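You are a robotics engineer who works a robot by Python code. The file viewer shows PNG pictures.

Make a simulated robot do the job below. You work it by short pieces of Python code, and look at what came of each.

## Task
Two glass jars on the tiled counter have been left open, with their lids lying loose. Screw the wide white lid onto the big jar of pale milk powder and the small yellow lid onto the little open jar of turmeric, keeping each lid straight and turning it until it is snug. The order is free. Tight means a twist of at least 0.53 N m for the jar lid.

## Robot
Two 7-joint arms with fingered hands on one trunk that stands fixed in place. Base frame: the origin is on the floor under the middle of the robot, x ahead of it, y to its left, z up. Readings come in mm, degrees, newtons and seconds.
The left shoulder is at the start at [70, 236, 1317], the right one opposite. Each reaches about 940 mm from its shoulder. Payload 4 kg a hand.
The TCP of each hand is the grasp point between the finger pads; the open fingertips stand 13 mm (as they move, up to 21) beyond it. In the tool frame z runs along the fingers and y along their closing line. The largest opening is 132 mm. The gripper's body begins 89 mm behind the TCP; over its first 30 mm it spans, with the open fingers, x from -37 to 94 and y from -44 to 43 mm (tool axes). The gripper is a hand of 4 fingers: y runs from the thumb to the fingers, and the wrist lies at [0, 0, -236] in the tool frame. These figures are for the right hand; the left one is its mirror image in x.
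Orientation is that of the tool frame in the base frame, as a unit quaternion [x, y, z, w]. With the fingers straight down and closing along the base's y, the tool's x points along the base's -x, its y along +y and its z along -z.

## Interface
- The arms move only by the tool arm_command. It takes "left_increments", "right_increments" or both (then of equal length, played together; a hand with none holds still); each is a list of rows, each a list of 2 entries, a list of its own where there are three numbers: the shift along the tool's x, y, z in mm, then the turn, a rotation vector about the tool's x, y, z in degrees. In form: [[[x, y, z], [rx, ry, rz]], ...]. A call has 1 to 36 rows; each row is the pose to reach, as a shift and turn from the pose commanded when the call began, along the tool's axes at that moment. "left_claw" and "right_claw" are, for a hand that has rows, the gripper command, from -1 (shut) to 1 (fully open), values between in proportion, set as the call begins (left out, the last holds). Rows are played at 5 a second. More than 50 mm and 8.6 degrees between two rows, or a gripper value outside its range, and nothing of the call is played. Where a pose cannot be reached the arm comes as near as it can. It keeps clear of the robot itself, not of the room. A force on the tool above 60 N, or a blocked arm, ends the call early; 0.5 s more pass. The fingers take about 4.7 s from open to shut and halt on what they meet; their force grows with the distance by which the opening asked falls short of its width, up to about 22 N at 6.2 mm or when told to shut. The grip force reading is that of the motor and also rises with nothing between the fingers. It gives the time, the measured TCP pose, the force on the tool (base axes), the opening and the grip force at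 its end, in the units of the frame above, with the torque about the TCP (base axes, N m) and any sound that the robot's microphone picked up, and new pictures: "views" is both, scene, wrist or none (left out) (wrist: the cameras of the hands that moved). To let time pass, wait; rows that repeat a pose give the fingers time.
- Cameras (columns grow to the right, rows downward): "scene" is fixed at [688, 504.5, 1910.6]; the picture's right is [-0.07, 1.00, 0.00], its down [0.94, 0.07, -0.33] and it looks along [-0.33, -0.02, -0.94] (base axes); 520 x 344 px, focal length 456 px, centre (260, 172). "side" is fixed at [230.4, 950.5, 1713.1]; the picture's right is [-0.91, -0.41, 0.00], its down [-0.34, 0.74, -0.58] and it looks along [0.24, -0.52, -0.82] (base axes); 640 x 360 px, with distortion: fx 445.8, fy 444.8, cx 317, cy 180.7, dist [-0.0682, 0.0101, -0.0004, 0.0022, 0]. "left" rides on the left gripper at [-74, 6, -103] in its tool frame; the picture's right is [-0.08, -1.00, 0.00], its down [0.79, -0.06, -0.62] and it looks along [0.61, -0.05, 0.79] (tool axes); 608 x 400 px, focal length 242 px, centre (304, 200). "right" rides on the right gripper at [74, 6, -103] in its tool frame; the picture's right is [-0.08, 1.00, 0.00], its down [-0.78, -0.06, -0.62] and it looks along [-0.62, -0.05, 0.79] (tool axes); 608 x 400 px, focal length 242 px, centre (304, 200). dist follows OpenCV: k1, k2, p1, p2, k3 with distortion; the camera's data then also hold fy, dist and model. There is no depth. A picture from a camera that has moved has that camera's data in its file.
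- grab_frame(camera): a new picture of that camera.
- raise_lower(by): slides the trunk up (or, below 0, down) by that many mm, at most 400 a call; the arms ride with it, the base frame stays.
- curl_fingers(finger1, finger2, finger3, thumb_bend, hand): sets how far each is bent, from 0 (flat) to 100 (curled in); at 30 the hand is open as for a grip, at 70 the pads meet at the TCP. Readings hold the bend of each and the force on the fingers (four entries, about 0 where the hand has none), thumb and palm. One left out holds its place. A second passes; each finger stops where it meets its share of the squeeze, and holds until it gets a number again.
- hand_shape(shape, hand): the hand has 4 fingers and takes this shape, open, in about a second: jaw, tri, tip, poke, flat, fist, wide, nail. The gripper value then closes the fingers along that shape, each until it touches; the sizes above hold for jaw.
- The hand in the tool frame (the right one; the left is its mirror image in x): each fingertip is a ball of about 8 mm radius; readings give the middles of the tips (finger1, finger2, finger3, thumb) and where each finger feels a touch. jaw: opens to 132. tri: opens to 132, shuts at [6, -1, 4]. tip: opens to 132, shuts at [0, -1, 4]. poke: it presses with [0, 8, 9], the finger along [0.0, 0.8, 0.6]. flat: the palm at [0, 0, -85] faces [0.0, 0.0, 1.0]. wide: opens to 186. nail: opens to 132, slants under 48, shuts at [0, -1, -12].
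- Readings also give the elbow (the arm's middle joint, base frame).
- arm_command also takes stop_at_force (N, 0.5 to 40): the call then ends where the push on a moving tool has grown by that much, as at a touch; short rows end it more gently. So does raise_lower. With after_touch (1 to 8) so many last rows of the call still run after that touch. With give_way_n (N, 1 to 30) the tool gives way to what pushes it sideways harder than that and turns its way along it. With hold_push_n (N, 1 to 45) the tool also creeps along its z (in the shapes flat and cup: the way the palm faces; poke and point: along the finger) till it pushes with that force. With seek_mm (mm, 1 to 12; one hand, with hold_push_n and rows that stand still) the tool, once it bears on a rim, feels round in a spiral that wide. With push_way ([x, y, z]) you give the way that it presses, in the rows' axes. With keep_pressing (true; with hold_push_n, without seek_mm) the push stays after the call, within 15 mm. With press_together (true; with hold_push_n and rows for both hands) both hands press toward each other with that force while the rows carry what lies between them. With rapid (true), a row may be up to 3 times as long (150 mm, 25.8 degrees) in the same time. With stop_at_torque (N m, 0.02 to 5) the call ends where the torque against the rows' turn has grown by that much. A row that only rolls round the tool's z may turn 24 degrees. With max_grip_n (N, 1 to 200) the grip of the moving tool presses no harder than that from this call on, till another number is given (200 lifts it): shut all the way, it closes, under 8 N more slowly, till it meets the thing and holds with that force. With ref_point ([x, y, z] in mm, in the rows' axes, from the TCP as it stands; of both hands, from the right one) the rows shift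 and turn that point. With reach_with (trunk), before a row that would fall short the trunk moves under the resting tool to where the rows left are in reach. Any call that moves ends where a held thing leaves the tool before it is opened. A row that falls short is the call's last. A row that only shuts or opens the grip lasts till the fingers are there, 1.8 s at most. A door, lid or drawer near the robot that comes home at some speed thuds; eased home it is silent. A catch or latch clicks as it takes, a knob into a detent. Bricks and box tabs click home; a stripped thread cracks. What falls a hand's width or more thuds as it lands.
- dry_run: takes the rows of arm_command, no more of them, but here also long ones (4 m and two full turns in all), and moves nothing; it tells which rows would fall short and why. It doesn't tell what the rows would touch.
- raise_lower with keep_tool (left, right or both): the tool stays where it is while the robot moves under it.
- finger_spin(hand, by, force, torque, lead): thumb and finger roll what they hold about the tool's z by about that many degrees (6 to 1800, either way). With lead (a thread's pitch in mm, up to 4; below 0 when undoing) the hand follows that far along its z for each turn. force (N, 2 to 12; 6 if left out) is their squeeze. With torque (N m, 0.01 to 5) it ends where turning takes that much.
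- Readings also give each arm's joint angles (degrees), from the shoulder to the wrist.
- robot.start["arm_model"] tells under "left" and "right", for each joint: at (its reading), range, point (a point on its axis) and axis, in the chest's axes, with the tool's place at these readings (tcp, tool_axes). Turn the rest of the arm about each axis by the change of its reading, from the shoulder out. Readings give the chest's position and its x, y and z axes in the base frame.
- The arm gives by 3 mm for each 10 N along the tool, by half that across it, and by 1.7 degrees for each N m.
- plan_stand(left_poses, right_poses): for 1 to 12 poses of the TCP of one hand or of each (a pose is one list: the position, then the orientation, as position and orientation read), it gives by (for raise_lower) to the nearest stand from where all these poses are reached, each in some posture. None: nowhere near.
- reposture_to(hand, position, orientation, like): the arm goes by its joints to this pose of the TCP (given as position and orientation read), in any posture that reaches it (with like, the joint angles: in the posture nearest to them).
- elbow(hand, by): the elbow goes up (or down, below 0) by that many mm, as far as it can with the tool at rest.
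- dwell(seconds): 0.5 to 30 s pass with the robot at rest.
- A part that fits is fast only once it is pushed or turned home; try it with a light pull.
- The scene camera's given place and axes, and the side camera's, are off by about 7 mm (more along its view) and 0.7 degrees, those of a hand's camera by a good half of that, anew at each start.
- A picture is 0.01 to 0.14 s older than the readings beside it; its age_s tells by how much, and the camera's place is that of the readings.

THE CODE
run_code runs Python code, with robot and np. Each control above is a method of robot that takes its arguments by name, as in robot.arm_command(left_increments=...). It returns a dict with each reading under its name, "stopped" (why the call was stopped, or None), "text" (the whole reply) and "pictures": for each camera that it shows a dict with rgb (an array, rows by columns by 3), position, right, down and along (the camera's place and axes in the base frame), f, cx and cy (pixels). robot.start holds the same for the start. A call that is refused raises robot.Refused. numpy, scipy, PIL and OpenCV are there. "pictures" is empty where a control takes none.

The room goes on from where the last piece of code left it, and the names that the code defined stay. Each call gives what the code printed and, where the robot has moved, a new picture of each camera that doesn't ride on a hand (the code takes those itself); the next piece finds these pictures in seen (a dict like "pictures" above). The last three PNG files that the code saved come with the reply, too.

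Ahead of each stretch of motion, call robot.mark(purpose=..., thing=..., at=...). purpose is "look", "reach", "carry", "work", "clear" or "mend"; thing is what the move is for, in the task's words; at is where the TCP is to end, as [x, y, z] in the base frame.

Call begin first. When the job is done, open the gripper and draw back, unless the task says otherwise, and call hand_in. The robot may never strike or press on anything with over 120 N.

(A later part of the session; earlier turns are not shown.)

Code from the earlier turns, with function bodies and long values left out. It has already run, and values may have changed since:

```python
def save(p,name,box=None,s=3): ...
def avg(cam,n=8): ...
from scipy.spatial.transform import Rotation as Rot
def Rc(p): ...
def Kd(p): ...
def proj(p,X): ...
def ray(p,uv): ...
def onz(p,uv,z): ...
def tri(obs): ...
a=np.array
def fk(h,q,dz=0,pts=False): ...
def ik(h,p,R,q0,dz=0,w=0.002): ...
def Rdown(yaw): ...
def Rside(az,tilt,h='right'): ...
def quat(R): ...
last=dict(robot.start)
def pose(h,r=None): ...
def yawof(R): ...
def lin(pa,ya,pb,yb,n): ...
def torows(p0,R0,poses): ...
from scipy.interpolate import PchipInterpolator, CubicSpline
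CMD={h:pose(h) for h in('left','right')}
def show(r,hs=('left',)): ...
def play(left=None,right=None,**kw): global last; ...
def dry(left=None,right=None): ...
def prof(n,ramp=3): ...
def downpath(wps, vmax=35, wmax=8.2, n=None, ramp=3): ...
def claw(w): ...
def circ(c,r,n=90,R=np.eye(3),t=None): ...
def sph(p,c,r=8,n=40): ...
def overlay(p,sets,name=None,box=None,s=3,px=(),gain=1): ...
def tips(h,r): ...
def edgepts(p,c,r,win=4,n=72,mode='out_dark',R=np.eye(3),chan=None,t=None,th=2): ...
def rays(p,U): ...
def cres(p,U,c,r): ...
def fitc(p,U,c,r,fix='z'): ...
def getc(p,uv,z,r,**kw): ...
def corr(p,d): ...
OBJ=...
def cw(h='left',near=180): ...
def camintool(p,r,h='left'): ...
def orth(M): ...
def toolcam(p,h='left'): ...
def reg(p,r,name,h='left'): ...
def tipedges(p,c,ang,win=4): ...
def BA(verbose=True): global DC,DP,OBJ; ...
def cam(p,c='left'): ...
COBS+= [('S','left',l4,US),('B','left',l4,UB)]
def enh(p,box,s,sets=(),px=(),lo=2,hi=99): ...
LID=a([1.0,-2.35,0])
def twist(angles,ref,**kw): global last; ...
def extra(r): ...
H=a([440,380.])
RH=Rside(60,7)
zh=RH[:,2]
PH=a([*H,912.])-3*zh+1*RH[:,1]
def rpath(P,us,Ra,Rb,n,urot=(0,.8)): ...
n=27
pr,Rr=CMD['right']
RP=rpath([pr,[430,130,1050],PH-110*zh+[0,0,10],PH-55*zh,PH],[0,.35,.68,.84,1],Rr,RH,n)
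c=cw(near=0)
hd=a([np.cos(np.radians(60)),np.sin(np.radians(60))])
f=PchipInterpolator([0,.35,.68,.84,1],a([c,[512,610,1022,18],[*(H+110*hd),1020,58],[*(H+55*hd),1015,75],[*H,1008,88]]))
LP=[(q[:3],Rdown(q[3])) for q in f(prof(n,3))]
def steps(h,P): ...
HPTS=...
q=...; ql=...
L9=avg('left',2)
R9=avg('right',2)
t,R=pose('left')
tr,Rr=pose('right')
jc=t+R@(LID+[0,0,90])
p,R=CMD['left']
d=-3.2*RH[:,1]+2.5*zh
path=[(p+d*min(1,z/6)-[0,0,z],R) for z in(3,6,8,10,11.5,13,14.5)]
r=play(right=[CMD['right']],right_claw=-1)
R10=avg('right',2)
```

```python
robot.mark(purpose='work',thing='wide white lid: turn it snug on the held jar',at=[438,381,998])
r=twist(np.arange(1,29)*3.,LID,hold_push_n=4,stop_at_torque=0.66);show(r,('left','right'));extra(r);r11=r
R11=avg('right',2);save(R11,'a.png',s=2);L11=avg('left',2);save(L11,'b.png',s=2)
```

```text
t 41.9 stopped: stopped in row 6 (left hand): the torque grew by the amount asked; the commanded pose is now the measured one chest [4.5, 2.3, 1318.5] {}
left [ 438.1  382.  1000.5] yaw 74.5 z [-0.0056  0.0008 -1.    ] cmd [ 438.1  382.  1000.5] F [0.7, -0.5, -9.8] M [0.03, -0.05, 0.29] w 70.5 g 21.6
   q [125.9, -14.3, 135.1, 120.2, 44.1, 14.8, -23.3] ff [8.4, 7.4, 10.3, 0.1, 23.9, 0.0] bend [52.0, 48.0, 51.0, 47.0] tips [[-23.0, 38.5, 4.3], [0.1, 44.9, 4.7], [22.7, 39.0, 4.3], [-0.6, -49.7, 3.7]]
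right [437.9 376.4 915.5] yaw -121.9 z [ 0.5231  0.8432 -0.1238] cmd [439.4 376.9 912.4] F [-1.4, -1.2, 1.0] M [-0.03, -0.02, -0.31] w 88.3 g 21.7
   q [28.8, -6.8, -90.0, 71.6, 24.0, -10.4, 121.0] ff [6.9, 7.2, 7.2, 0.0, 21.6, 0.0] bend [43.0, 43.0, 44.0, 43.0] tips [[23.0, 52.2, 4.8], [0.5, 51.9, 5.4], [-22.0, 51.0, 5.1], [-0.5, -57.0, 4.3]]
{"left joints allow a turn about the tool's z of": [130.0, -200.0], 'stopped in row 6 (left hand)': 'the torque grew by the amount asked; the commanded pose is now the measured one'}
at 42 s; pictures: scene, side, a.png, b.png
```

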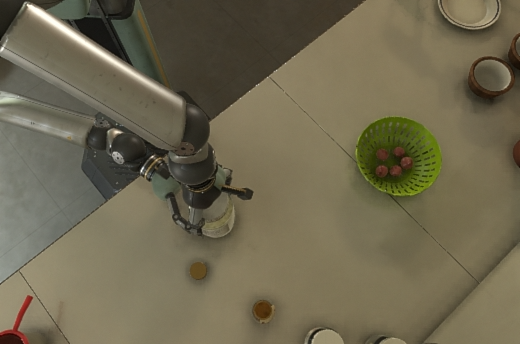

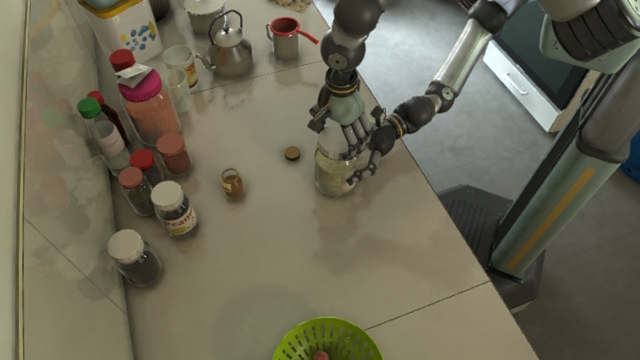

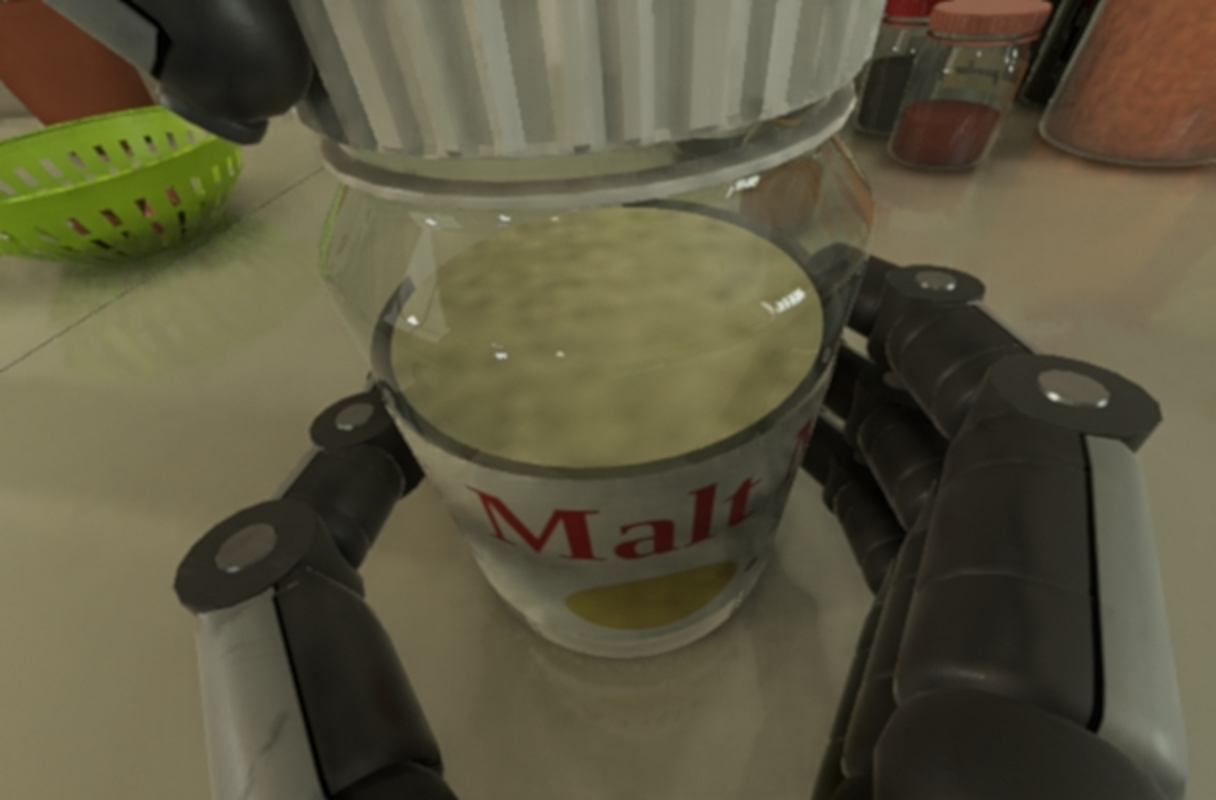

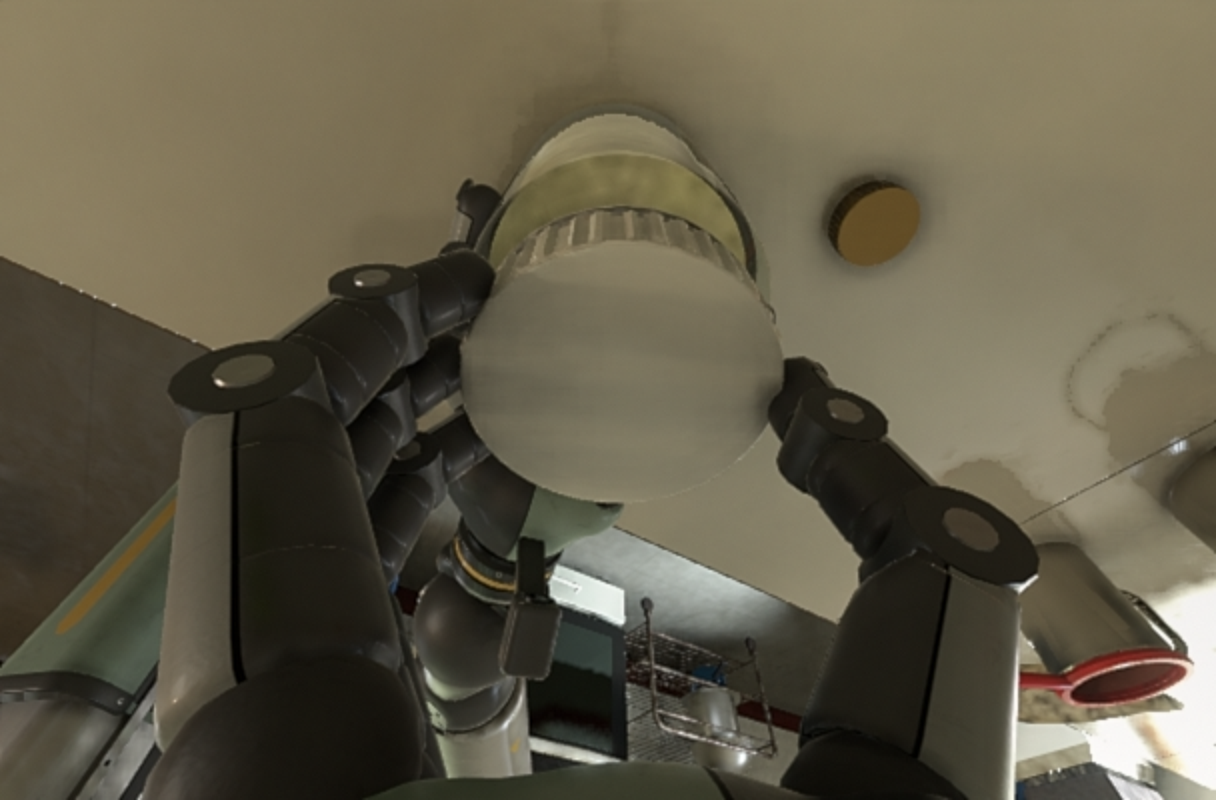

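```python
r=twist([1.3,2.5],LID,stop_at_torque=0.6);show(r,('left','right'));extra(r);r12=r
R12=avg('right',2);save(R12,'a.png',s=2)
```

```text
t 42.4 stopped: None chest [4.5, 2.2, 1318.5] {}
left [ 437.6  380.3 1000.6] yaw 72.9 z [-0.0088 -0.0015 -1.    ] cmd [ 437.6  380.3 1000.6] F [0.2, -1.1, -10.1] M [0.04, -0.03, 0.73] w 70.5 g 22.0
   q [125.6, -14.3, 134.9, 119.9, 44.4, 14.9, -24.7] ff [7.4, 7.8, 11.5, 0.1, 25.1, 0.0] bend [52.0, 48.0, 51.0, 47.0] tips [[-23.0, 38.5, 4.3], [0.1, 44.9, 4.7], [22.7, 39.0, 4.3], [-0.6, -49.7, 3.7]]
right [439.3 376.5 915.3] yaw -122.3 z [ 0.53    0.8386 -0.1257] cmd [439.4 376.9 912.4] F [0.0, 0.9, 2.0] M [-0.07, 0.02, -0.69] w 87.7 g 22.3
   q [28.6, -7.0, -90.0, 71.4, 24.4, -10.6, 120.7] ff [6.3, 7.0, 7.6, 0.0, 22.5, 0.0] bend [43.0, 43.0, 44.0, 43.0] tips [[23.0, 52.2, 4.8], [0.5, 51.9, 5.4], [-22.0, 51.0, 5.1], [0.1, -56.6, 4.1]]
{"left joints allow a turn about the tool's z of": [130.0, -200.0]}
at 42 s; pictures: scene, side, a.png
```

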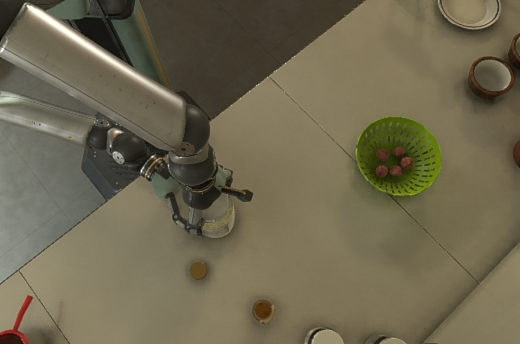

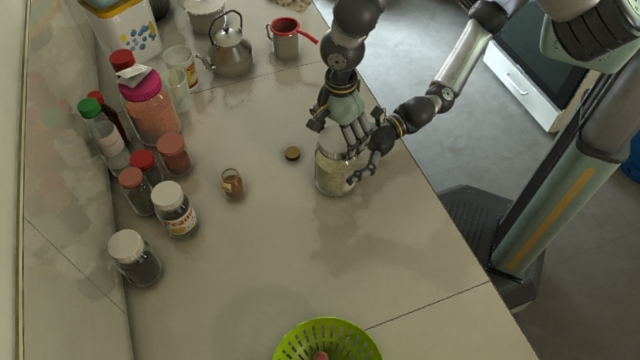

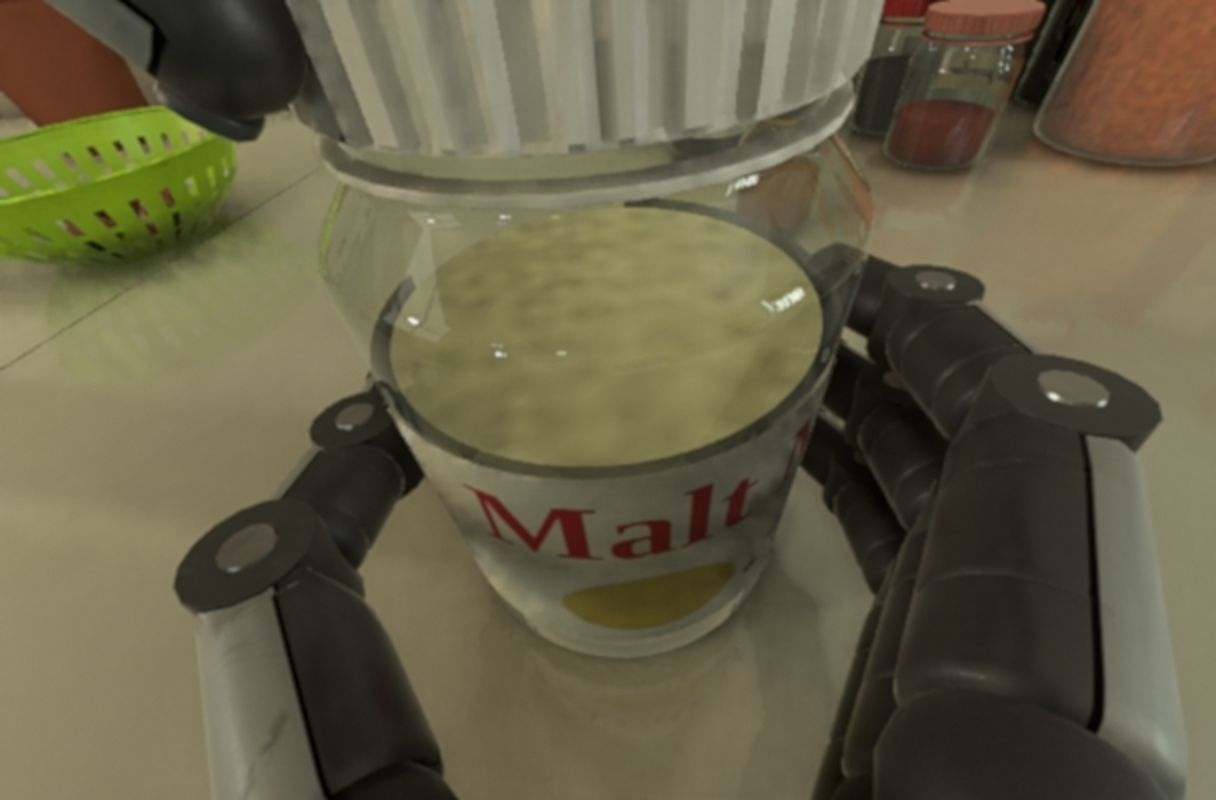

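```python
H2=a([450,275,913.]);RH2=Rside(52,5)
robot.mark(purpose='clear',thing='big jar of milk powder: right hand lets go',at=H2.tolist())
r=play(right=[CMD['right']],right_claw=claw(122));show(r,('left','right'))
CMD['left']=pose('left');c=cw(near=70)
n=20
HOME=a([513.3,729.5,0])-Rdown(12)@LID+[1.5,2.5,0]
f=PchipInterpolator([0,.04,.16,.3,.7,1],a([c,[*(c[:2]+9*hd),1008,c[3]-1],[*(c[:2]+55*hd),1018,c[3]-8],[*(c[:2]+110*hd),1020,c[3]-17],[512,620,1021,30],[*HOME[:2],1009,12]]))
LP=[(q[:3],Rdown(q[3])) for q in f(prof(n,3))]
pr,Rr=CMD['right']
RP=rpath([pr,pr-35*zh,H2],[0,.35,1],Rr,RH2,12,urot=(.3,1));RP+=[RP[-1]]*(n-12)
print(steps('left',LP),steps('right',RP));t=dry(left=LP,right=RP);print(t)
print([np.linalg.norm((p+(HPTS*[1,.93,1])@R.T)[:,:2]-pl[:2],axis=1).min().round() for (p,R),(pl,_) in zip(RP,LP)][:9])
if t.startswith('every') and r['right_grip_width']>115:
    robot.mark(purpose='carry',thing='closed big jar of milk powder back to its place',at=[513,730,999])
    r=play(left=LP,right=RP);show(r,('left','right'))
    t,R=pose('left');print('jar at',t+R@LID)
```

```text
t 44.2 stopped: None chest [4.8, 2.2, 1318.5] {}
left [ 437.8  380.4 1000.6] yaw 71.8 z [-0.0088 -0.0014 -1.    ] cmd [ 437.6  380.3 1000.6] F [0.1, 0.3, -9.0] M [0.02, -0.08, -0.01] w 70.4 g 21.9
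   q [125.6, -14.4, 134.7, 119.9, 44.6, 14.9, -25.8] ff [8.8, 7.1, 9.6, 0.1, 22.7, 0.0] bend [52.0, 48.0, 51.0, 47.0] tips [[-23.0, 38.5, 4.3], [0.1, 44.9, 4.7], [22.7, 39.0, 4.3], [-0.6, -49.7, 3.7]]
right [439.1 376.5 914.9] yaw -121.4 z [ 0.5157  0.8478 -0.1237] cmd [439.4 376.9 912.4] F [0.8, 0.5, -0.1] M [0.02, -0.03, 0.02] w 122.3 g 0.2
   q [29.1, -6.6, -90.0, 71.5, 23.4, -10.0, 121.3] ff [0.0, 0.0, 0.1, 0.0, 0.0, 0.0] bend [33.0, 33.0, 33.0, 33.0] tips [[22.9, 68.7, 5.5], [-0.4, 68.8, 5.2], [-23.0, 69.1, 4.8], [-0.2, -71.0, 3.4]]
(np.float64(22.907735652901202), np.float64(3.6237024685022976)) (np.float64(13.848910044478293), np.float64(1.348797698751467))
every row is in reach
left fingertips at the last pose, as now bent (base frame): [[529.0, 777.0, 1005.0], [506.0, 779.0, 1005.0], [484.0, 768.0, 1005.0], [525.0, 687.0, 1007.0]]
right fingertips at the last pose, as now bent (base frame): [[505.0, 236.0, 938.0], [503.0, 234.0, 915.0], [502.0, 232.0, 892.0], [394.0, 322.0, 915.0]]
[np.float64(69.0), np.float64(72.0), np.float64(84.0), np.float64(107.0), np.float64(134.0), np.float64(157.0), np.float64(177.0), np.float64(199.0), np.float64(221.0)]
t 48.8 stopped: None chest [4.8, 3.6, 1319.4] {}
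left [ 516.1  735.8 1009. ] yaw 12.1 z [ 0.0055  0.0046 -1.    ] cmd [ 515.3  734.5 1009. ] F [-0.5, -0.5, -10.2] M [0.05, -0.01, -0.03] w 70.4 g 22.2
   q [103.4, 45.9, 141.7, 29.6, 58.1, 55.8, -76.3] ff [8.9, 7.1, 9.8, 0.0, 22.8, 0.0] bend [52.0, 48.0, 51.0, 47.0] tips [[-23.3, 38.1, 5.9], [0.1, 44.9, 4.7], [22.7, 39.0, 4.3], [0.1, -48.8, 4.3]]
right [446.7 274.2 914.8] yaw -129.6 z [ 0.6308  0.7711 -0.0867] cmd [450. 275. 913.] F [-0.6, 0.8, -0.2] M [-0.02, 0.01, -0.01] w 122.3 g 0.0
   q [24.5, 6.9, -89.7, 86.7, 33.2, -11.2, 116.1] ff [0.1, 0.0, 0.1, 0.1, 0.1, 0.1] bend [33.0, 33.0, 33.0, 33.0] tips [[22.9, 68.7, 5.5], [-0.4, 68.8, 5.2], [-23.0, 69.1, 4.8], [-0.2, -71.0, 3.4]]
jar at [ 515.61311034  733.29296288 1008.98573969]
at 49 s; pictures: scene, side
```

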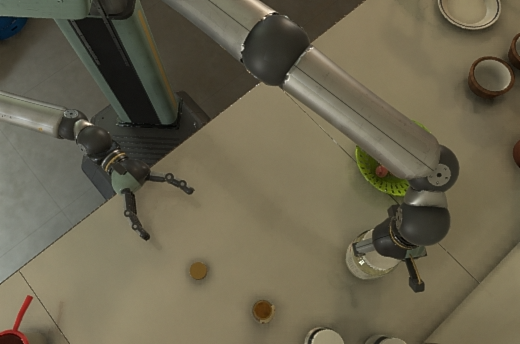

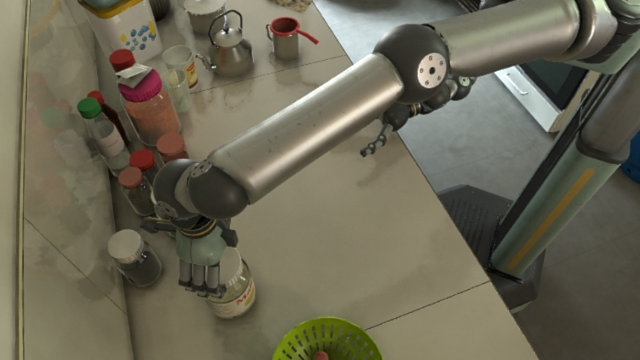

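```python
p,R=CMD['left'];d=a([-1.5,-3,0])
path=[(p+d*min(1,z/6)-[0,0,z],R) for z in(3,6,8,9.5,11,12.5,14,15.5,17,18.5)]
r=play(left=path,stop_at_force=6,after_touch=1);show(r);extra(r)
if r['left_wrist_force'][2]>-7:
    robot.mark(purpose='clear',thing='closed big jar of milk powder',at=[515,725,1045])
    r=play(left=[CMD['left']],left_claw=claw(98));show(r);extra(r)
L13=avg('left',4);l13=reg(L13,r,'l13');save(L13,'a.png',s=2)
```

```text
t 51.7 stopped: None chest [3.1, 4.9, 1318.8] {}
left [ 515.2  734.6 1000. ] yaw 12.2 z [ 0.0075  0.0048 -1.    ] cmd [513.8 731.5 990.5] F [0.1, 0.8, -7.0] M [0.05, -0.01, -0.02] w 70.5 g 21.5
   q [102.5, 45.3, 140.5, 30.4, 58.4, 53.6, -76.0] ff [8.9, 7.5, 9.9, 0.0, 22.4, 0.0] bend [52.0, 48.0, 52.0, 47.0] tips [[-23.0, 38.6, 4.5], [0.1, 44.9, 4.7], [22.7, 39.0, 4.3], [0.1, -48.8, 4.3]]
{"left joints allow a turn about the tool's z of": [100.0, -270.0], 'a touch in row 7; it went on from row 10': ''}
at 52 s; pictures: scene, side, a.png
```

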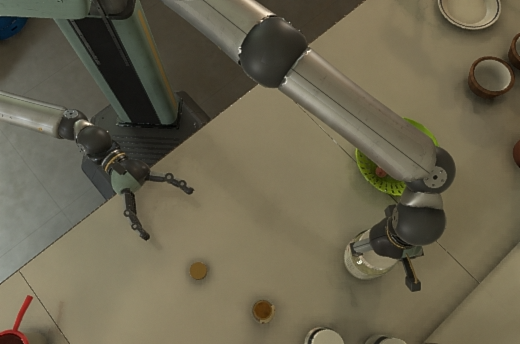

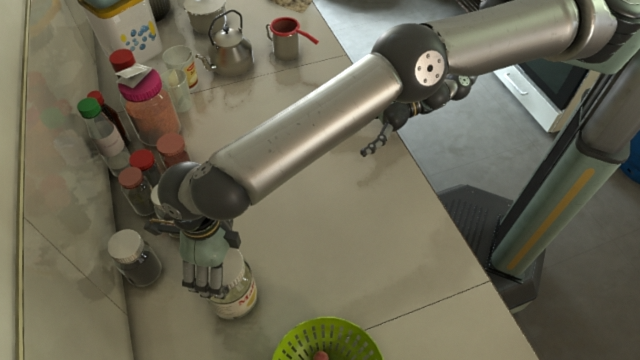

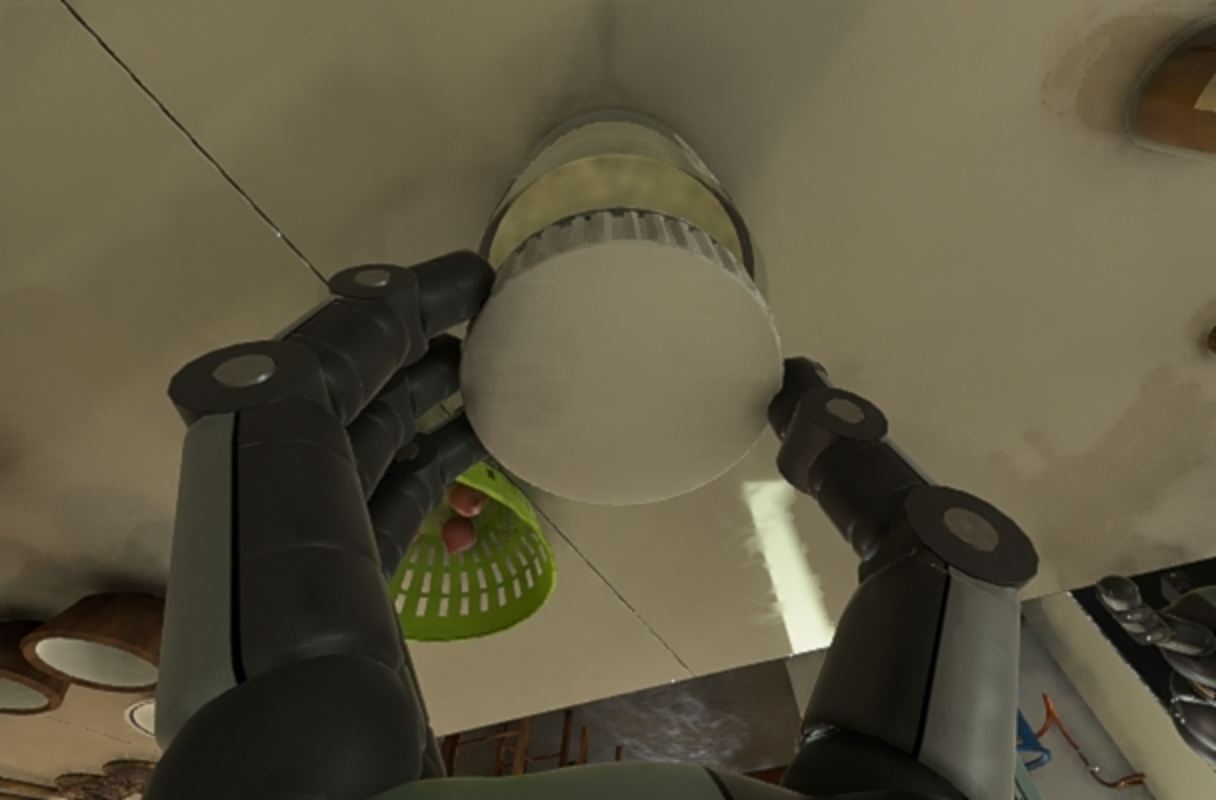

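```python
CMD['left']=pose('left');p,R=CMD['left']
robot.mark(purpose='clear',thing='closed big jar of milk powder',at=[515,730,1040])
r=play(left=[(p-[0,0,1.2],R)]+[(p-[0,0,2],R)]*4,left_claw=claw(98));show(r);extra(r)
CMD['left']=pose('left');c=cw(near=10)
Y=OBJ['Y']
path=downpath([c,[c[0],c[1]-1,1028,c[3]+8],[520,680,1050,c[3]+35],[550,450,1010,125],[Y[0]+1,Y[1]+1.5,925,180]],vmax=25)
t=dry(left=path);print(len(path),t)
for YY in(230,245,260,275):
    S=OBJ['S']
    print(YY,dry(left=path[::3]+[path[-1]]+lin(path[-1][0],180,[*Y[:2],864],185,1)+lin([*Y[:2],940],185,[*S[:2],950],YY,3)+lin([*S[:2],930],YY,[*S[:2],930],YY-360,9)).split('\n')[0])
if r['left_grip_width']>92 and t.startswith('every'):
    robot.mark(purpose='reach',thing='small yellow lid',at=[565,354,865])
    r=play(left=path);show(r);r14=r
    L14=avg('left',4);l14=reg(L14,r,'l14');SD14=avg('side',4);SC14=avg('scene',4)
    overlay(cam(l14),[circ(OBJ[n][:3],OBJ[n][3]) for n in 'YS'],'a.png',s=2.6,gain=1.4);save(SD14,'b.png',(90,140,320,340),5)
```

```text
t 53.2 stopped: None chest [2.7, 2.3, 1319.4] {}
left [513.7 732.9 995.7] yaw 12.2 z [ 0.0077  0.0028 -1.    ] cmd [515.2 734.6 998. ] F [-0.1, 0.0, 1.1] M [0.02, 0.03, 0.04] w 96.9 g 0.0
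   q [101.8, 45.5, 141.4, 30.1, 57.8, 53.7, -76.4] ff [0.0, 0.0, 0.0, 0.1, 0.0, 0.0] bend [40.0, 40.0, 40.0, 41.0] tips [[-22.5, 57.6, 4.3], [0.4, 56.8, 5.0], [23.3, 57.1, 5.3], [-0.3, -58.3, 4.5]]
{'left_mean force': [-0.67, 0.16, 0.91], 'right_mean force': [0.05, -0.13, 0.1], "left joints allow a turn about the tool's z of": [100.0, -270.0]}
24 every row is in reach
left fingertips at the last pose, as now bent (base frame): [[541.0, 296.0, 921.0], [564.0, 297.0, 921.0], [587.0, 296.0, 921.0], [564.0, 413.0, 922.0]]
230 every row is in reach
245 every row is in reach
260 left hand would fall short: row 13 (row 13: joint 3, 7 at its end (1 is at the shoulder); short by 8.0 mm and 3.0 degrees; another posture of the arm reaches the last pose; with reach_with the robot looks for a place from which the rows are in reach)
275 left hand would fall short: row 13, 14 (row 13: joint 3, 7 at its end (1 is at the shoulder); short by 31.0 mm and 17.0 degrees; another posture of the arm reaches the last pose; with reach_with the robot looks for a place from which the rows are in reach)
t 58.5 stopped: None chest [4.5, 1.5, 1320.1] {}
left [564.1 352.5 923.2] yaw 179.7 z [-0.01   -0.002  -0.9999] cmd [565.7 355.1 925. ] F [0.7, 0.2, -0.1] M [-0.02, -0.02, 0.01] w 98.2 g 0.0
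   q [109.1, -12.4, 137.7, 89.9, 46.7, 18.9, 103.1] ff [0.0, 0.0, 0.0, 0.0, 0.0, 0.0] bend [41.0, 40.0, 40.0, 40.0] tips [[-22.8, 57.5, 5.2], [0.4, 56.8, 5.0], [23.7, 56.3, 4.8], [-0.2, -58.4, 3.1]]
at 58 s; pictures: scene, side, a.png, b.png
```

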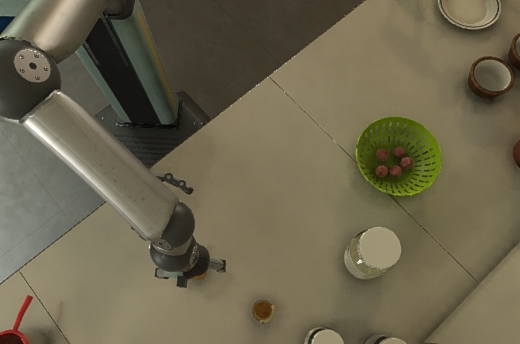

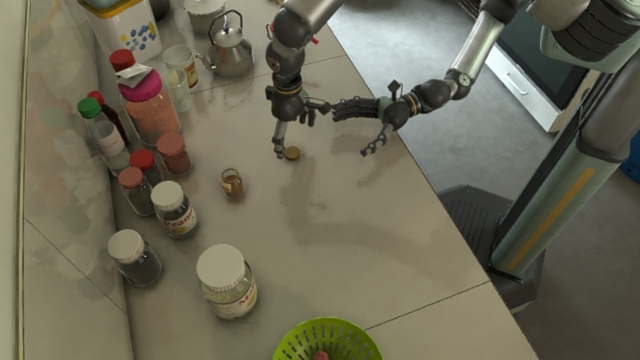

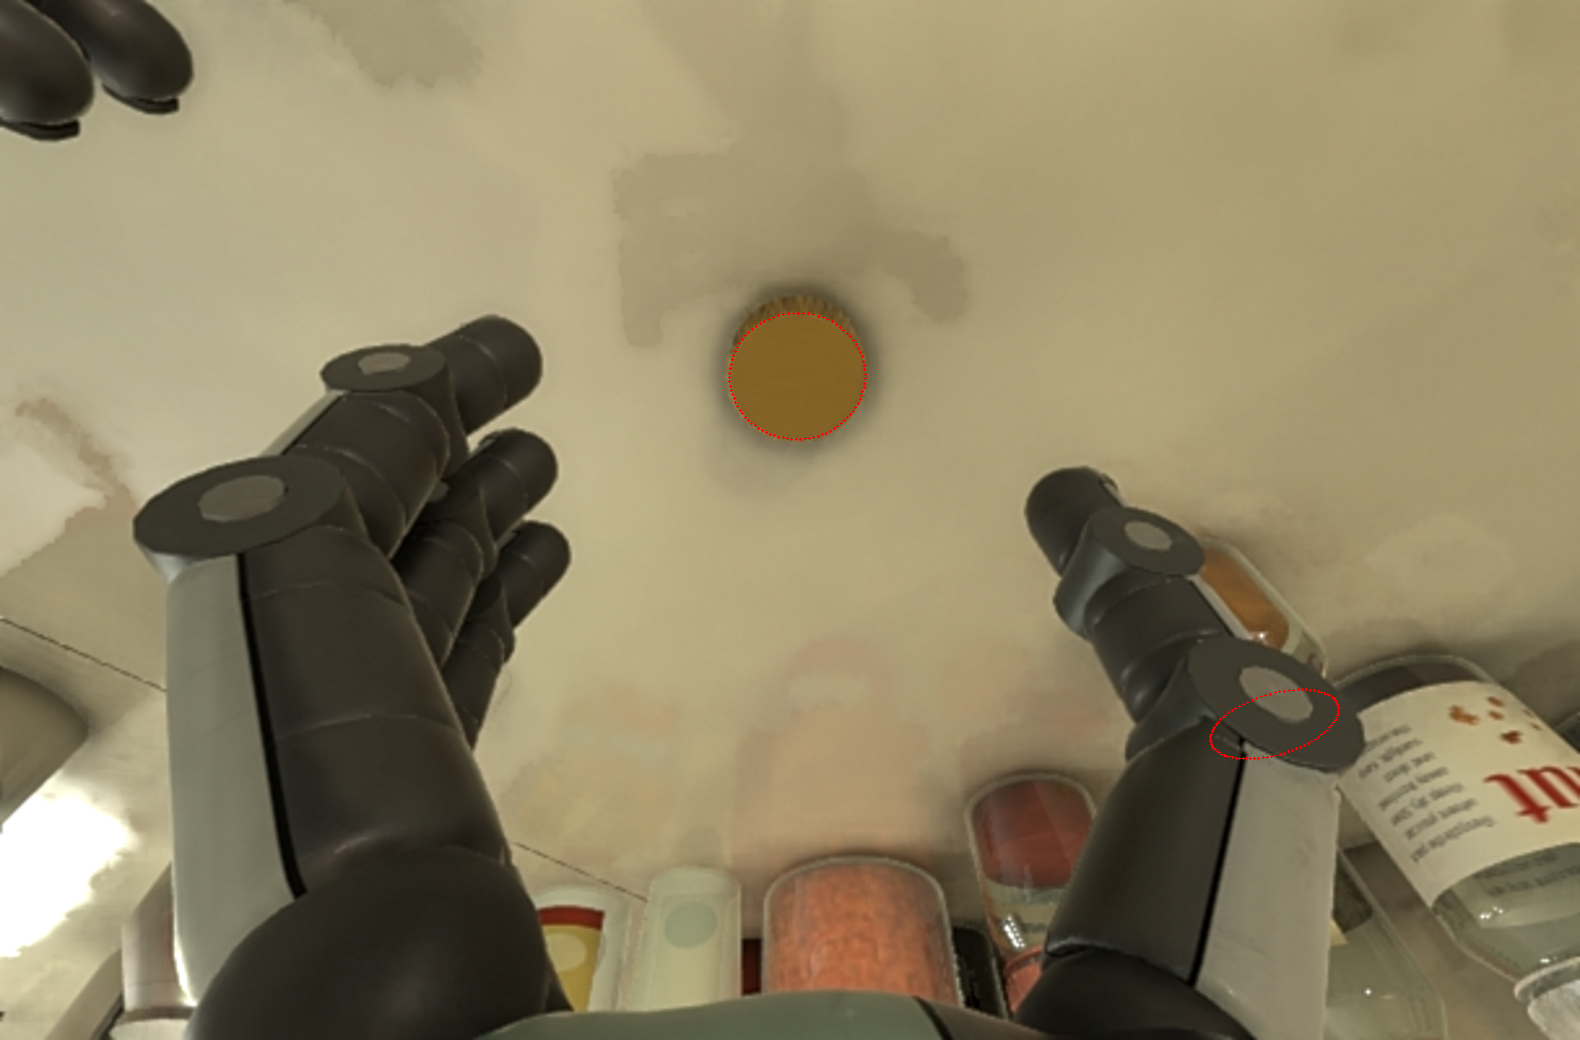

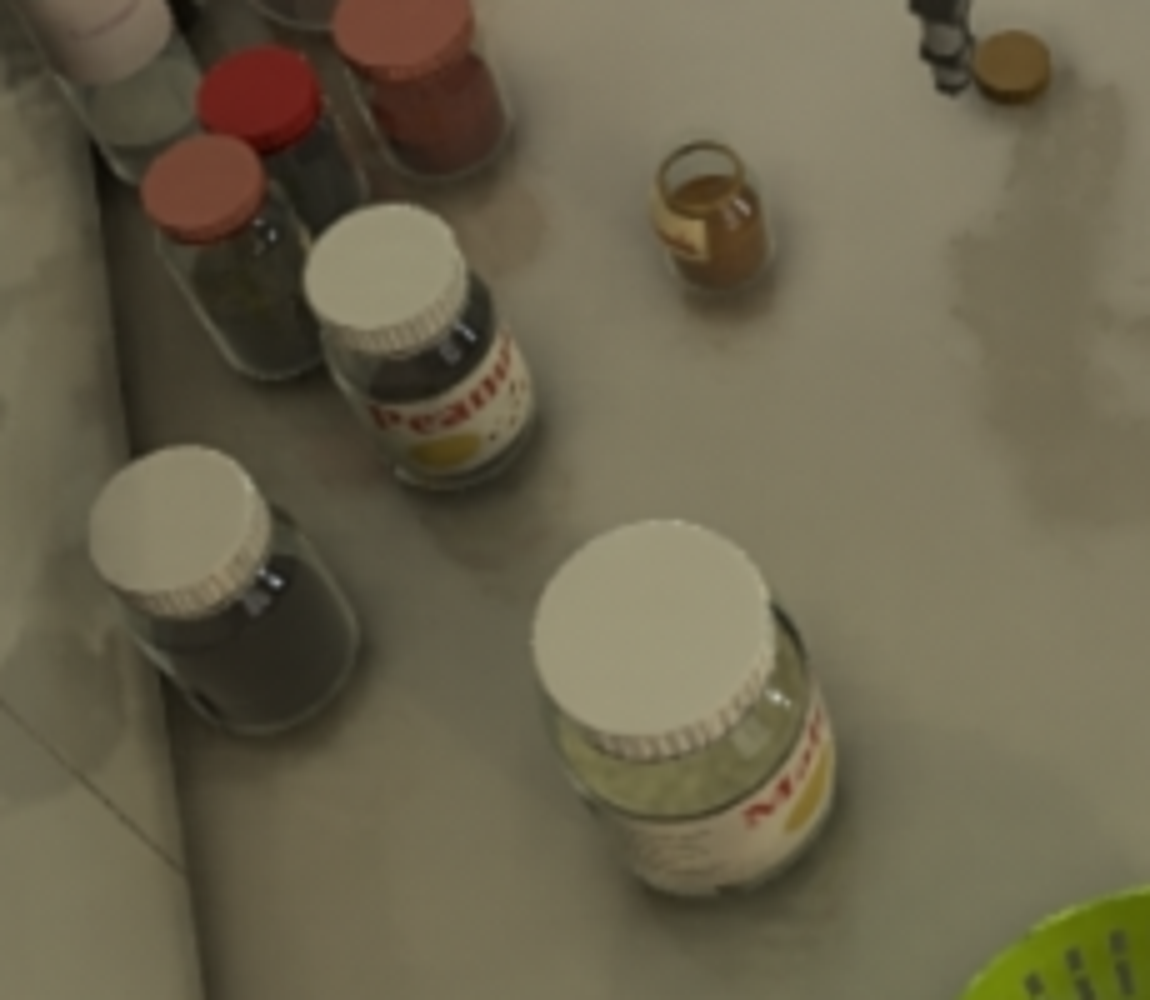

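```python
q=cam(l14)
U=getc(q,proj(q,OBJ['Y'][:3])[0],OBJ['Y'][2],18.7,chan=[1.2,0,-1],t=np.radians(np.arange(-100,100,4)))
COBS.append(('Y','left',l14,U));BA()
CMD['left']=l14['tcp'];c=cw();Y=OBJ['Y']
tg=a([*Y[:2],0])-Rdown(190)@a([0,-1.5,0])
path=downpath([c,[*tg[:2],895,186],[*tg[:2],868,190]],n=7,ramp=2)
print(dry(left=path))
r=play(left=path,left_claw=claw(54));show(r);r15=r
L15=avg('left',4);l15=reg(L15,r,'l15')
tc=corr(toolcam(L15),DC['left']);t,R=l15['tcp'];c0=R.T@(Y[:3]-t);print(c0,R[:,2])
U=edgepts(tc,c0,18.7,win=5,chan=[1.2,0,-1],t=np.radians(np.arange(-100,100,4)))
cY=fitc(tc,U,c0,Y[3],fix='r')[0];print(cY,fitc(tc,U,c0,Y[3],fix='z')[:2])
overlay(tc,[circ(cY,Y[3],40),circ(cY+[0,0,13],Y[3],40)],'a.png',(180,100,430,290),s=6,gain=1.4,px=[U]);
```

```text
[564.8 353.3 863.9] 19.05 50 0.1
cost 36.49282283961155 tip r [7.96 7.81 7.67 8.41]
scene [ 0.07  0.87 -0.33 -0.14  0.01 -0.56] [2.9  3.02 2.36 0.17 0.16 0.11]
side [ -0.54   3.7  -10.25  -0.04  -0.22  -0.22] [2.26 2.24 2.54 0.13 0.13 0.14]
left [-1.11 -1.46  1.12 -0.12 -0.24  0.19] [0.53 0.42 0.63 0.14 0.16 0.1 ]
right [ 0.52 -0.31  1.56 -0.03  0.02 -0.19] [1.77 1.6  2.39 0.21 0.2  0.19]
W [445.  431.2 870.6  40.7] [0.5 0.4 1.  0.2]
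Y [564.8 353.5 864.   18.9] [0.7 0.5 1.1 0.2]
B [513.4 729.6 980.3  39.6] [0.7 0.8 1.  0.3]
S [643.8 504.8 912.1  17.6] [0.9 0.6 1.  0.1]
s1 [ 45.5 485.7 851.    1. ] [  1.4   1.3   1.8 100. ]
s2 [588.6 -58.6 851.    1. ] [  1.6   1.9   1.7 100. ]
l0 [ 0.03 -0.11 -0.03 -0.04 -0.01  0.  ]
l1 [ 0.12  0.09  0.69  0.01 -0.07  0.03]
l2 [ 0.08 -0.1  -0.67  0.    0.    0.01]
l3 [-0.  0.  0. -0. -0. -0.]
l4 [-0.11  0.08  0.04  0.01  0.03  0.02]
l5 [-0.  0.  0. -0. -0. -0.]
l6 [ 0. -0. -0.  0.  0. -0.]
l7 [ 0.  0. -0.  0.  0. -0.]
l13 [ 0. -0.  0. -0.  0.  0.]
l14 [ 0.11 -0.09  0.06 -0.01 -0.01 -0.  ]
every row is in reach
left fingertips at the last pose, as now bent (base frame): [[553.0, 294.0, 865.0], [575.0, 298.0, 865.0], [598.0, 302.0, 865.0], [555.0, 411.0, 866.0]]
t 60.3 stopped: None chest [4.4, 1.3, 1319.7] {}
left [564.9 353.9 870.3] yaw -170.0 z [ 0.004   0.0003 -1.    ] cmd [565.1 352.  868. ] F [0.1, 0.2, -0.1] M [0.02, -0.01, 0.0] w 47.9 g 0.0
   q [100.4, -12.8, 135.1, 85.0, 47.8, 13.2, 116.7] ff [0.0, 0.1, 0.1, 0.0, 0.0, 0.0] bend [55.0, 55.0, 55.0, 56.0] tips [[-23.8, 31.9, 4.9], [-0.5, 32.1, 3.7], [23.4, 32.8, 4.6], [0.1, -33.3, 2.5]]
[-0.36142704 -0.14124248  5.78164603] [ 0.00258233  0.00090203 -0.99999626]
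[-0.58729066 -0.29440677  5.36221094] (array([-0.29610423, -0.32337542,  5.78164603]), np.float64(18.95450443803276))
at 60 s; pictures: scene, side, a.png
```

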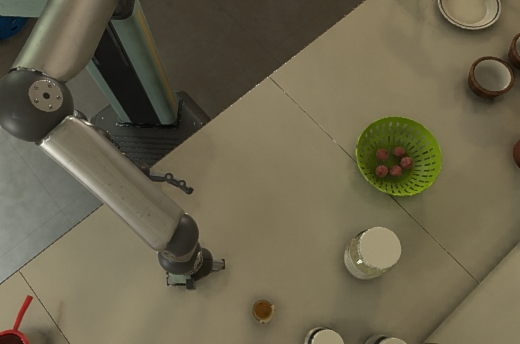

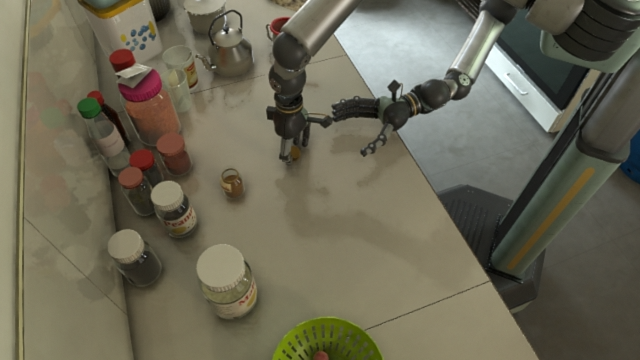

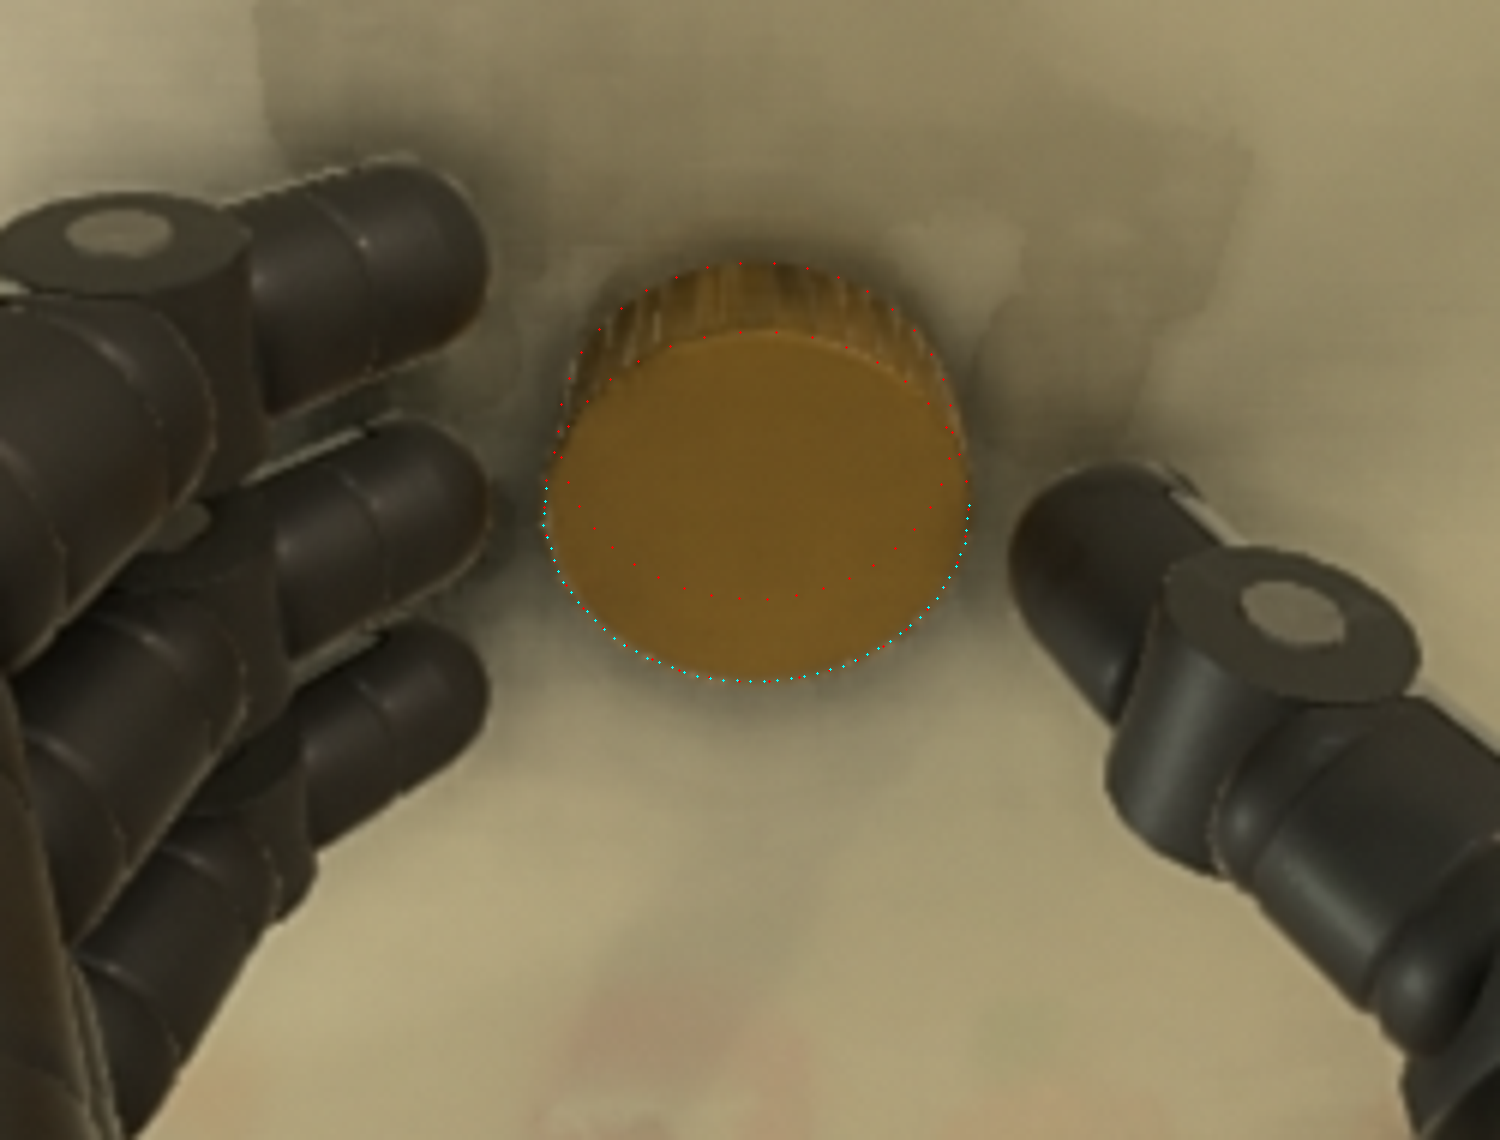

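```python
p,R=CMD['left']
d=R@a([-.5,.7,5.8])
r=play(left=[(p+d*s,R) for s in(.5,.8,1)],stop_at_force=2.5);show(r)
r=play(left=[CMD['left']],left_claw=-1);show(r);extra(r);print(r.get('left_touch'));r16=r
L16=avg('left',4);l16=reg(L16,r,'l16')
tc=corr(toolcam(L16),DC['left'])
overlay(tc,[circ([0,-1,-.3],18.9,40)],'a.png',(180,100,430,290),s=6,gain=1.4);
```

```text
t 61.6 stopped: stopped in row 3 (left hand): the force on the tool changed by as much as was asked; the commanded pose now lies on the row's line, as far along as the tool got chest [4.2, 1.3, 1319.6] {}
left [564.  352.6 863.9] yaw -170.0 z [ 0.004   0.0003 -1.    ] cmd [564.  352.6 863.9] F [0.1, 0.2, 1.6] M [-0.06, 0.01, 0.03] w 54.2 g 0.0
   q [99.8, -12.7, 135.4, 84.5, 47.4, 12.9, 116.9] ff [0.2, 1.0, 0.1, 0.0, 0.0, 0.1] bend [54.0, 54.0, 54.0, 54.0] tips [[-23.2, 35.3, 5.0], [0.3, 34.7, 5.6], [22.5, 35.2, 5.4], [-0.9, -36.7, 3.9]]
t 64.6 stopped: None chest [4.2, 1.2, 1319.6] {}
left [563.9 352.6 863.6] yaw -170.0 z [ 0.004   0.0003 -1.    ] cmd [564.  352.6 863.9] F [0.2, -0.4, 1.3] M [-0.01, -0.01, 0.02] w 24.3 g 22.0
   q [99.8, -12.8, 135.4, 84.6, 47.4, 12.8, 116.9] ff [5.4, 6.9, 8.3, 0.0, 19.7, 0.0] bend [71.0, 60.0, 70.0, 59.0] tips [[-22.7, 7.4, 4.3], [-0.6, 24.1, 4.6], [23.0, 8.5, 5.7], [-0.2, -25.6, 3.4]]
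{'left_mean force': [0.02, -0.33, 1.76], 'right_mean force': [0.11, -0.07, -0.06], "left joints allow a turn about the tool's z of": [310.0, -60.0]}
[[-18.1, 5.1, 2.2], [-1.4, 18.2, 3.8], [18.5, 6.0, 4.5], [1.5, -19.7, 2.4]]
at 65 s; pictures: scene, side, a.png
```

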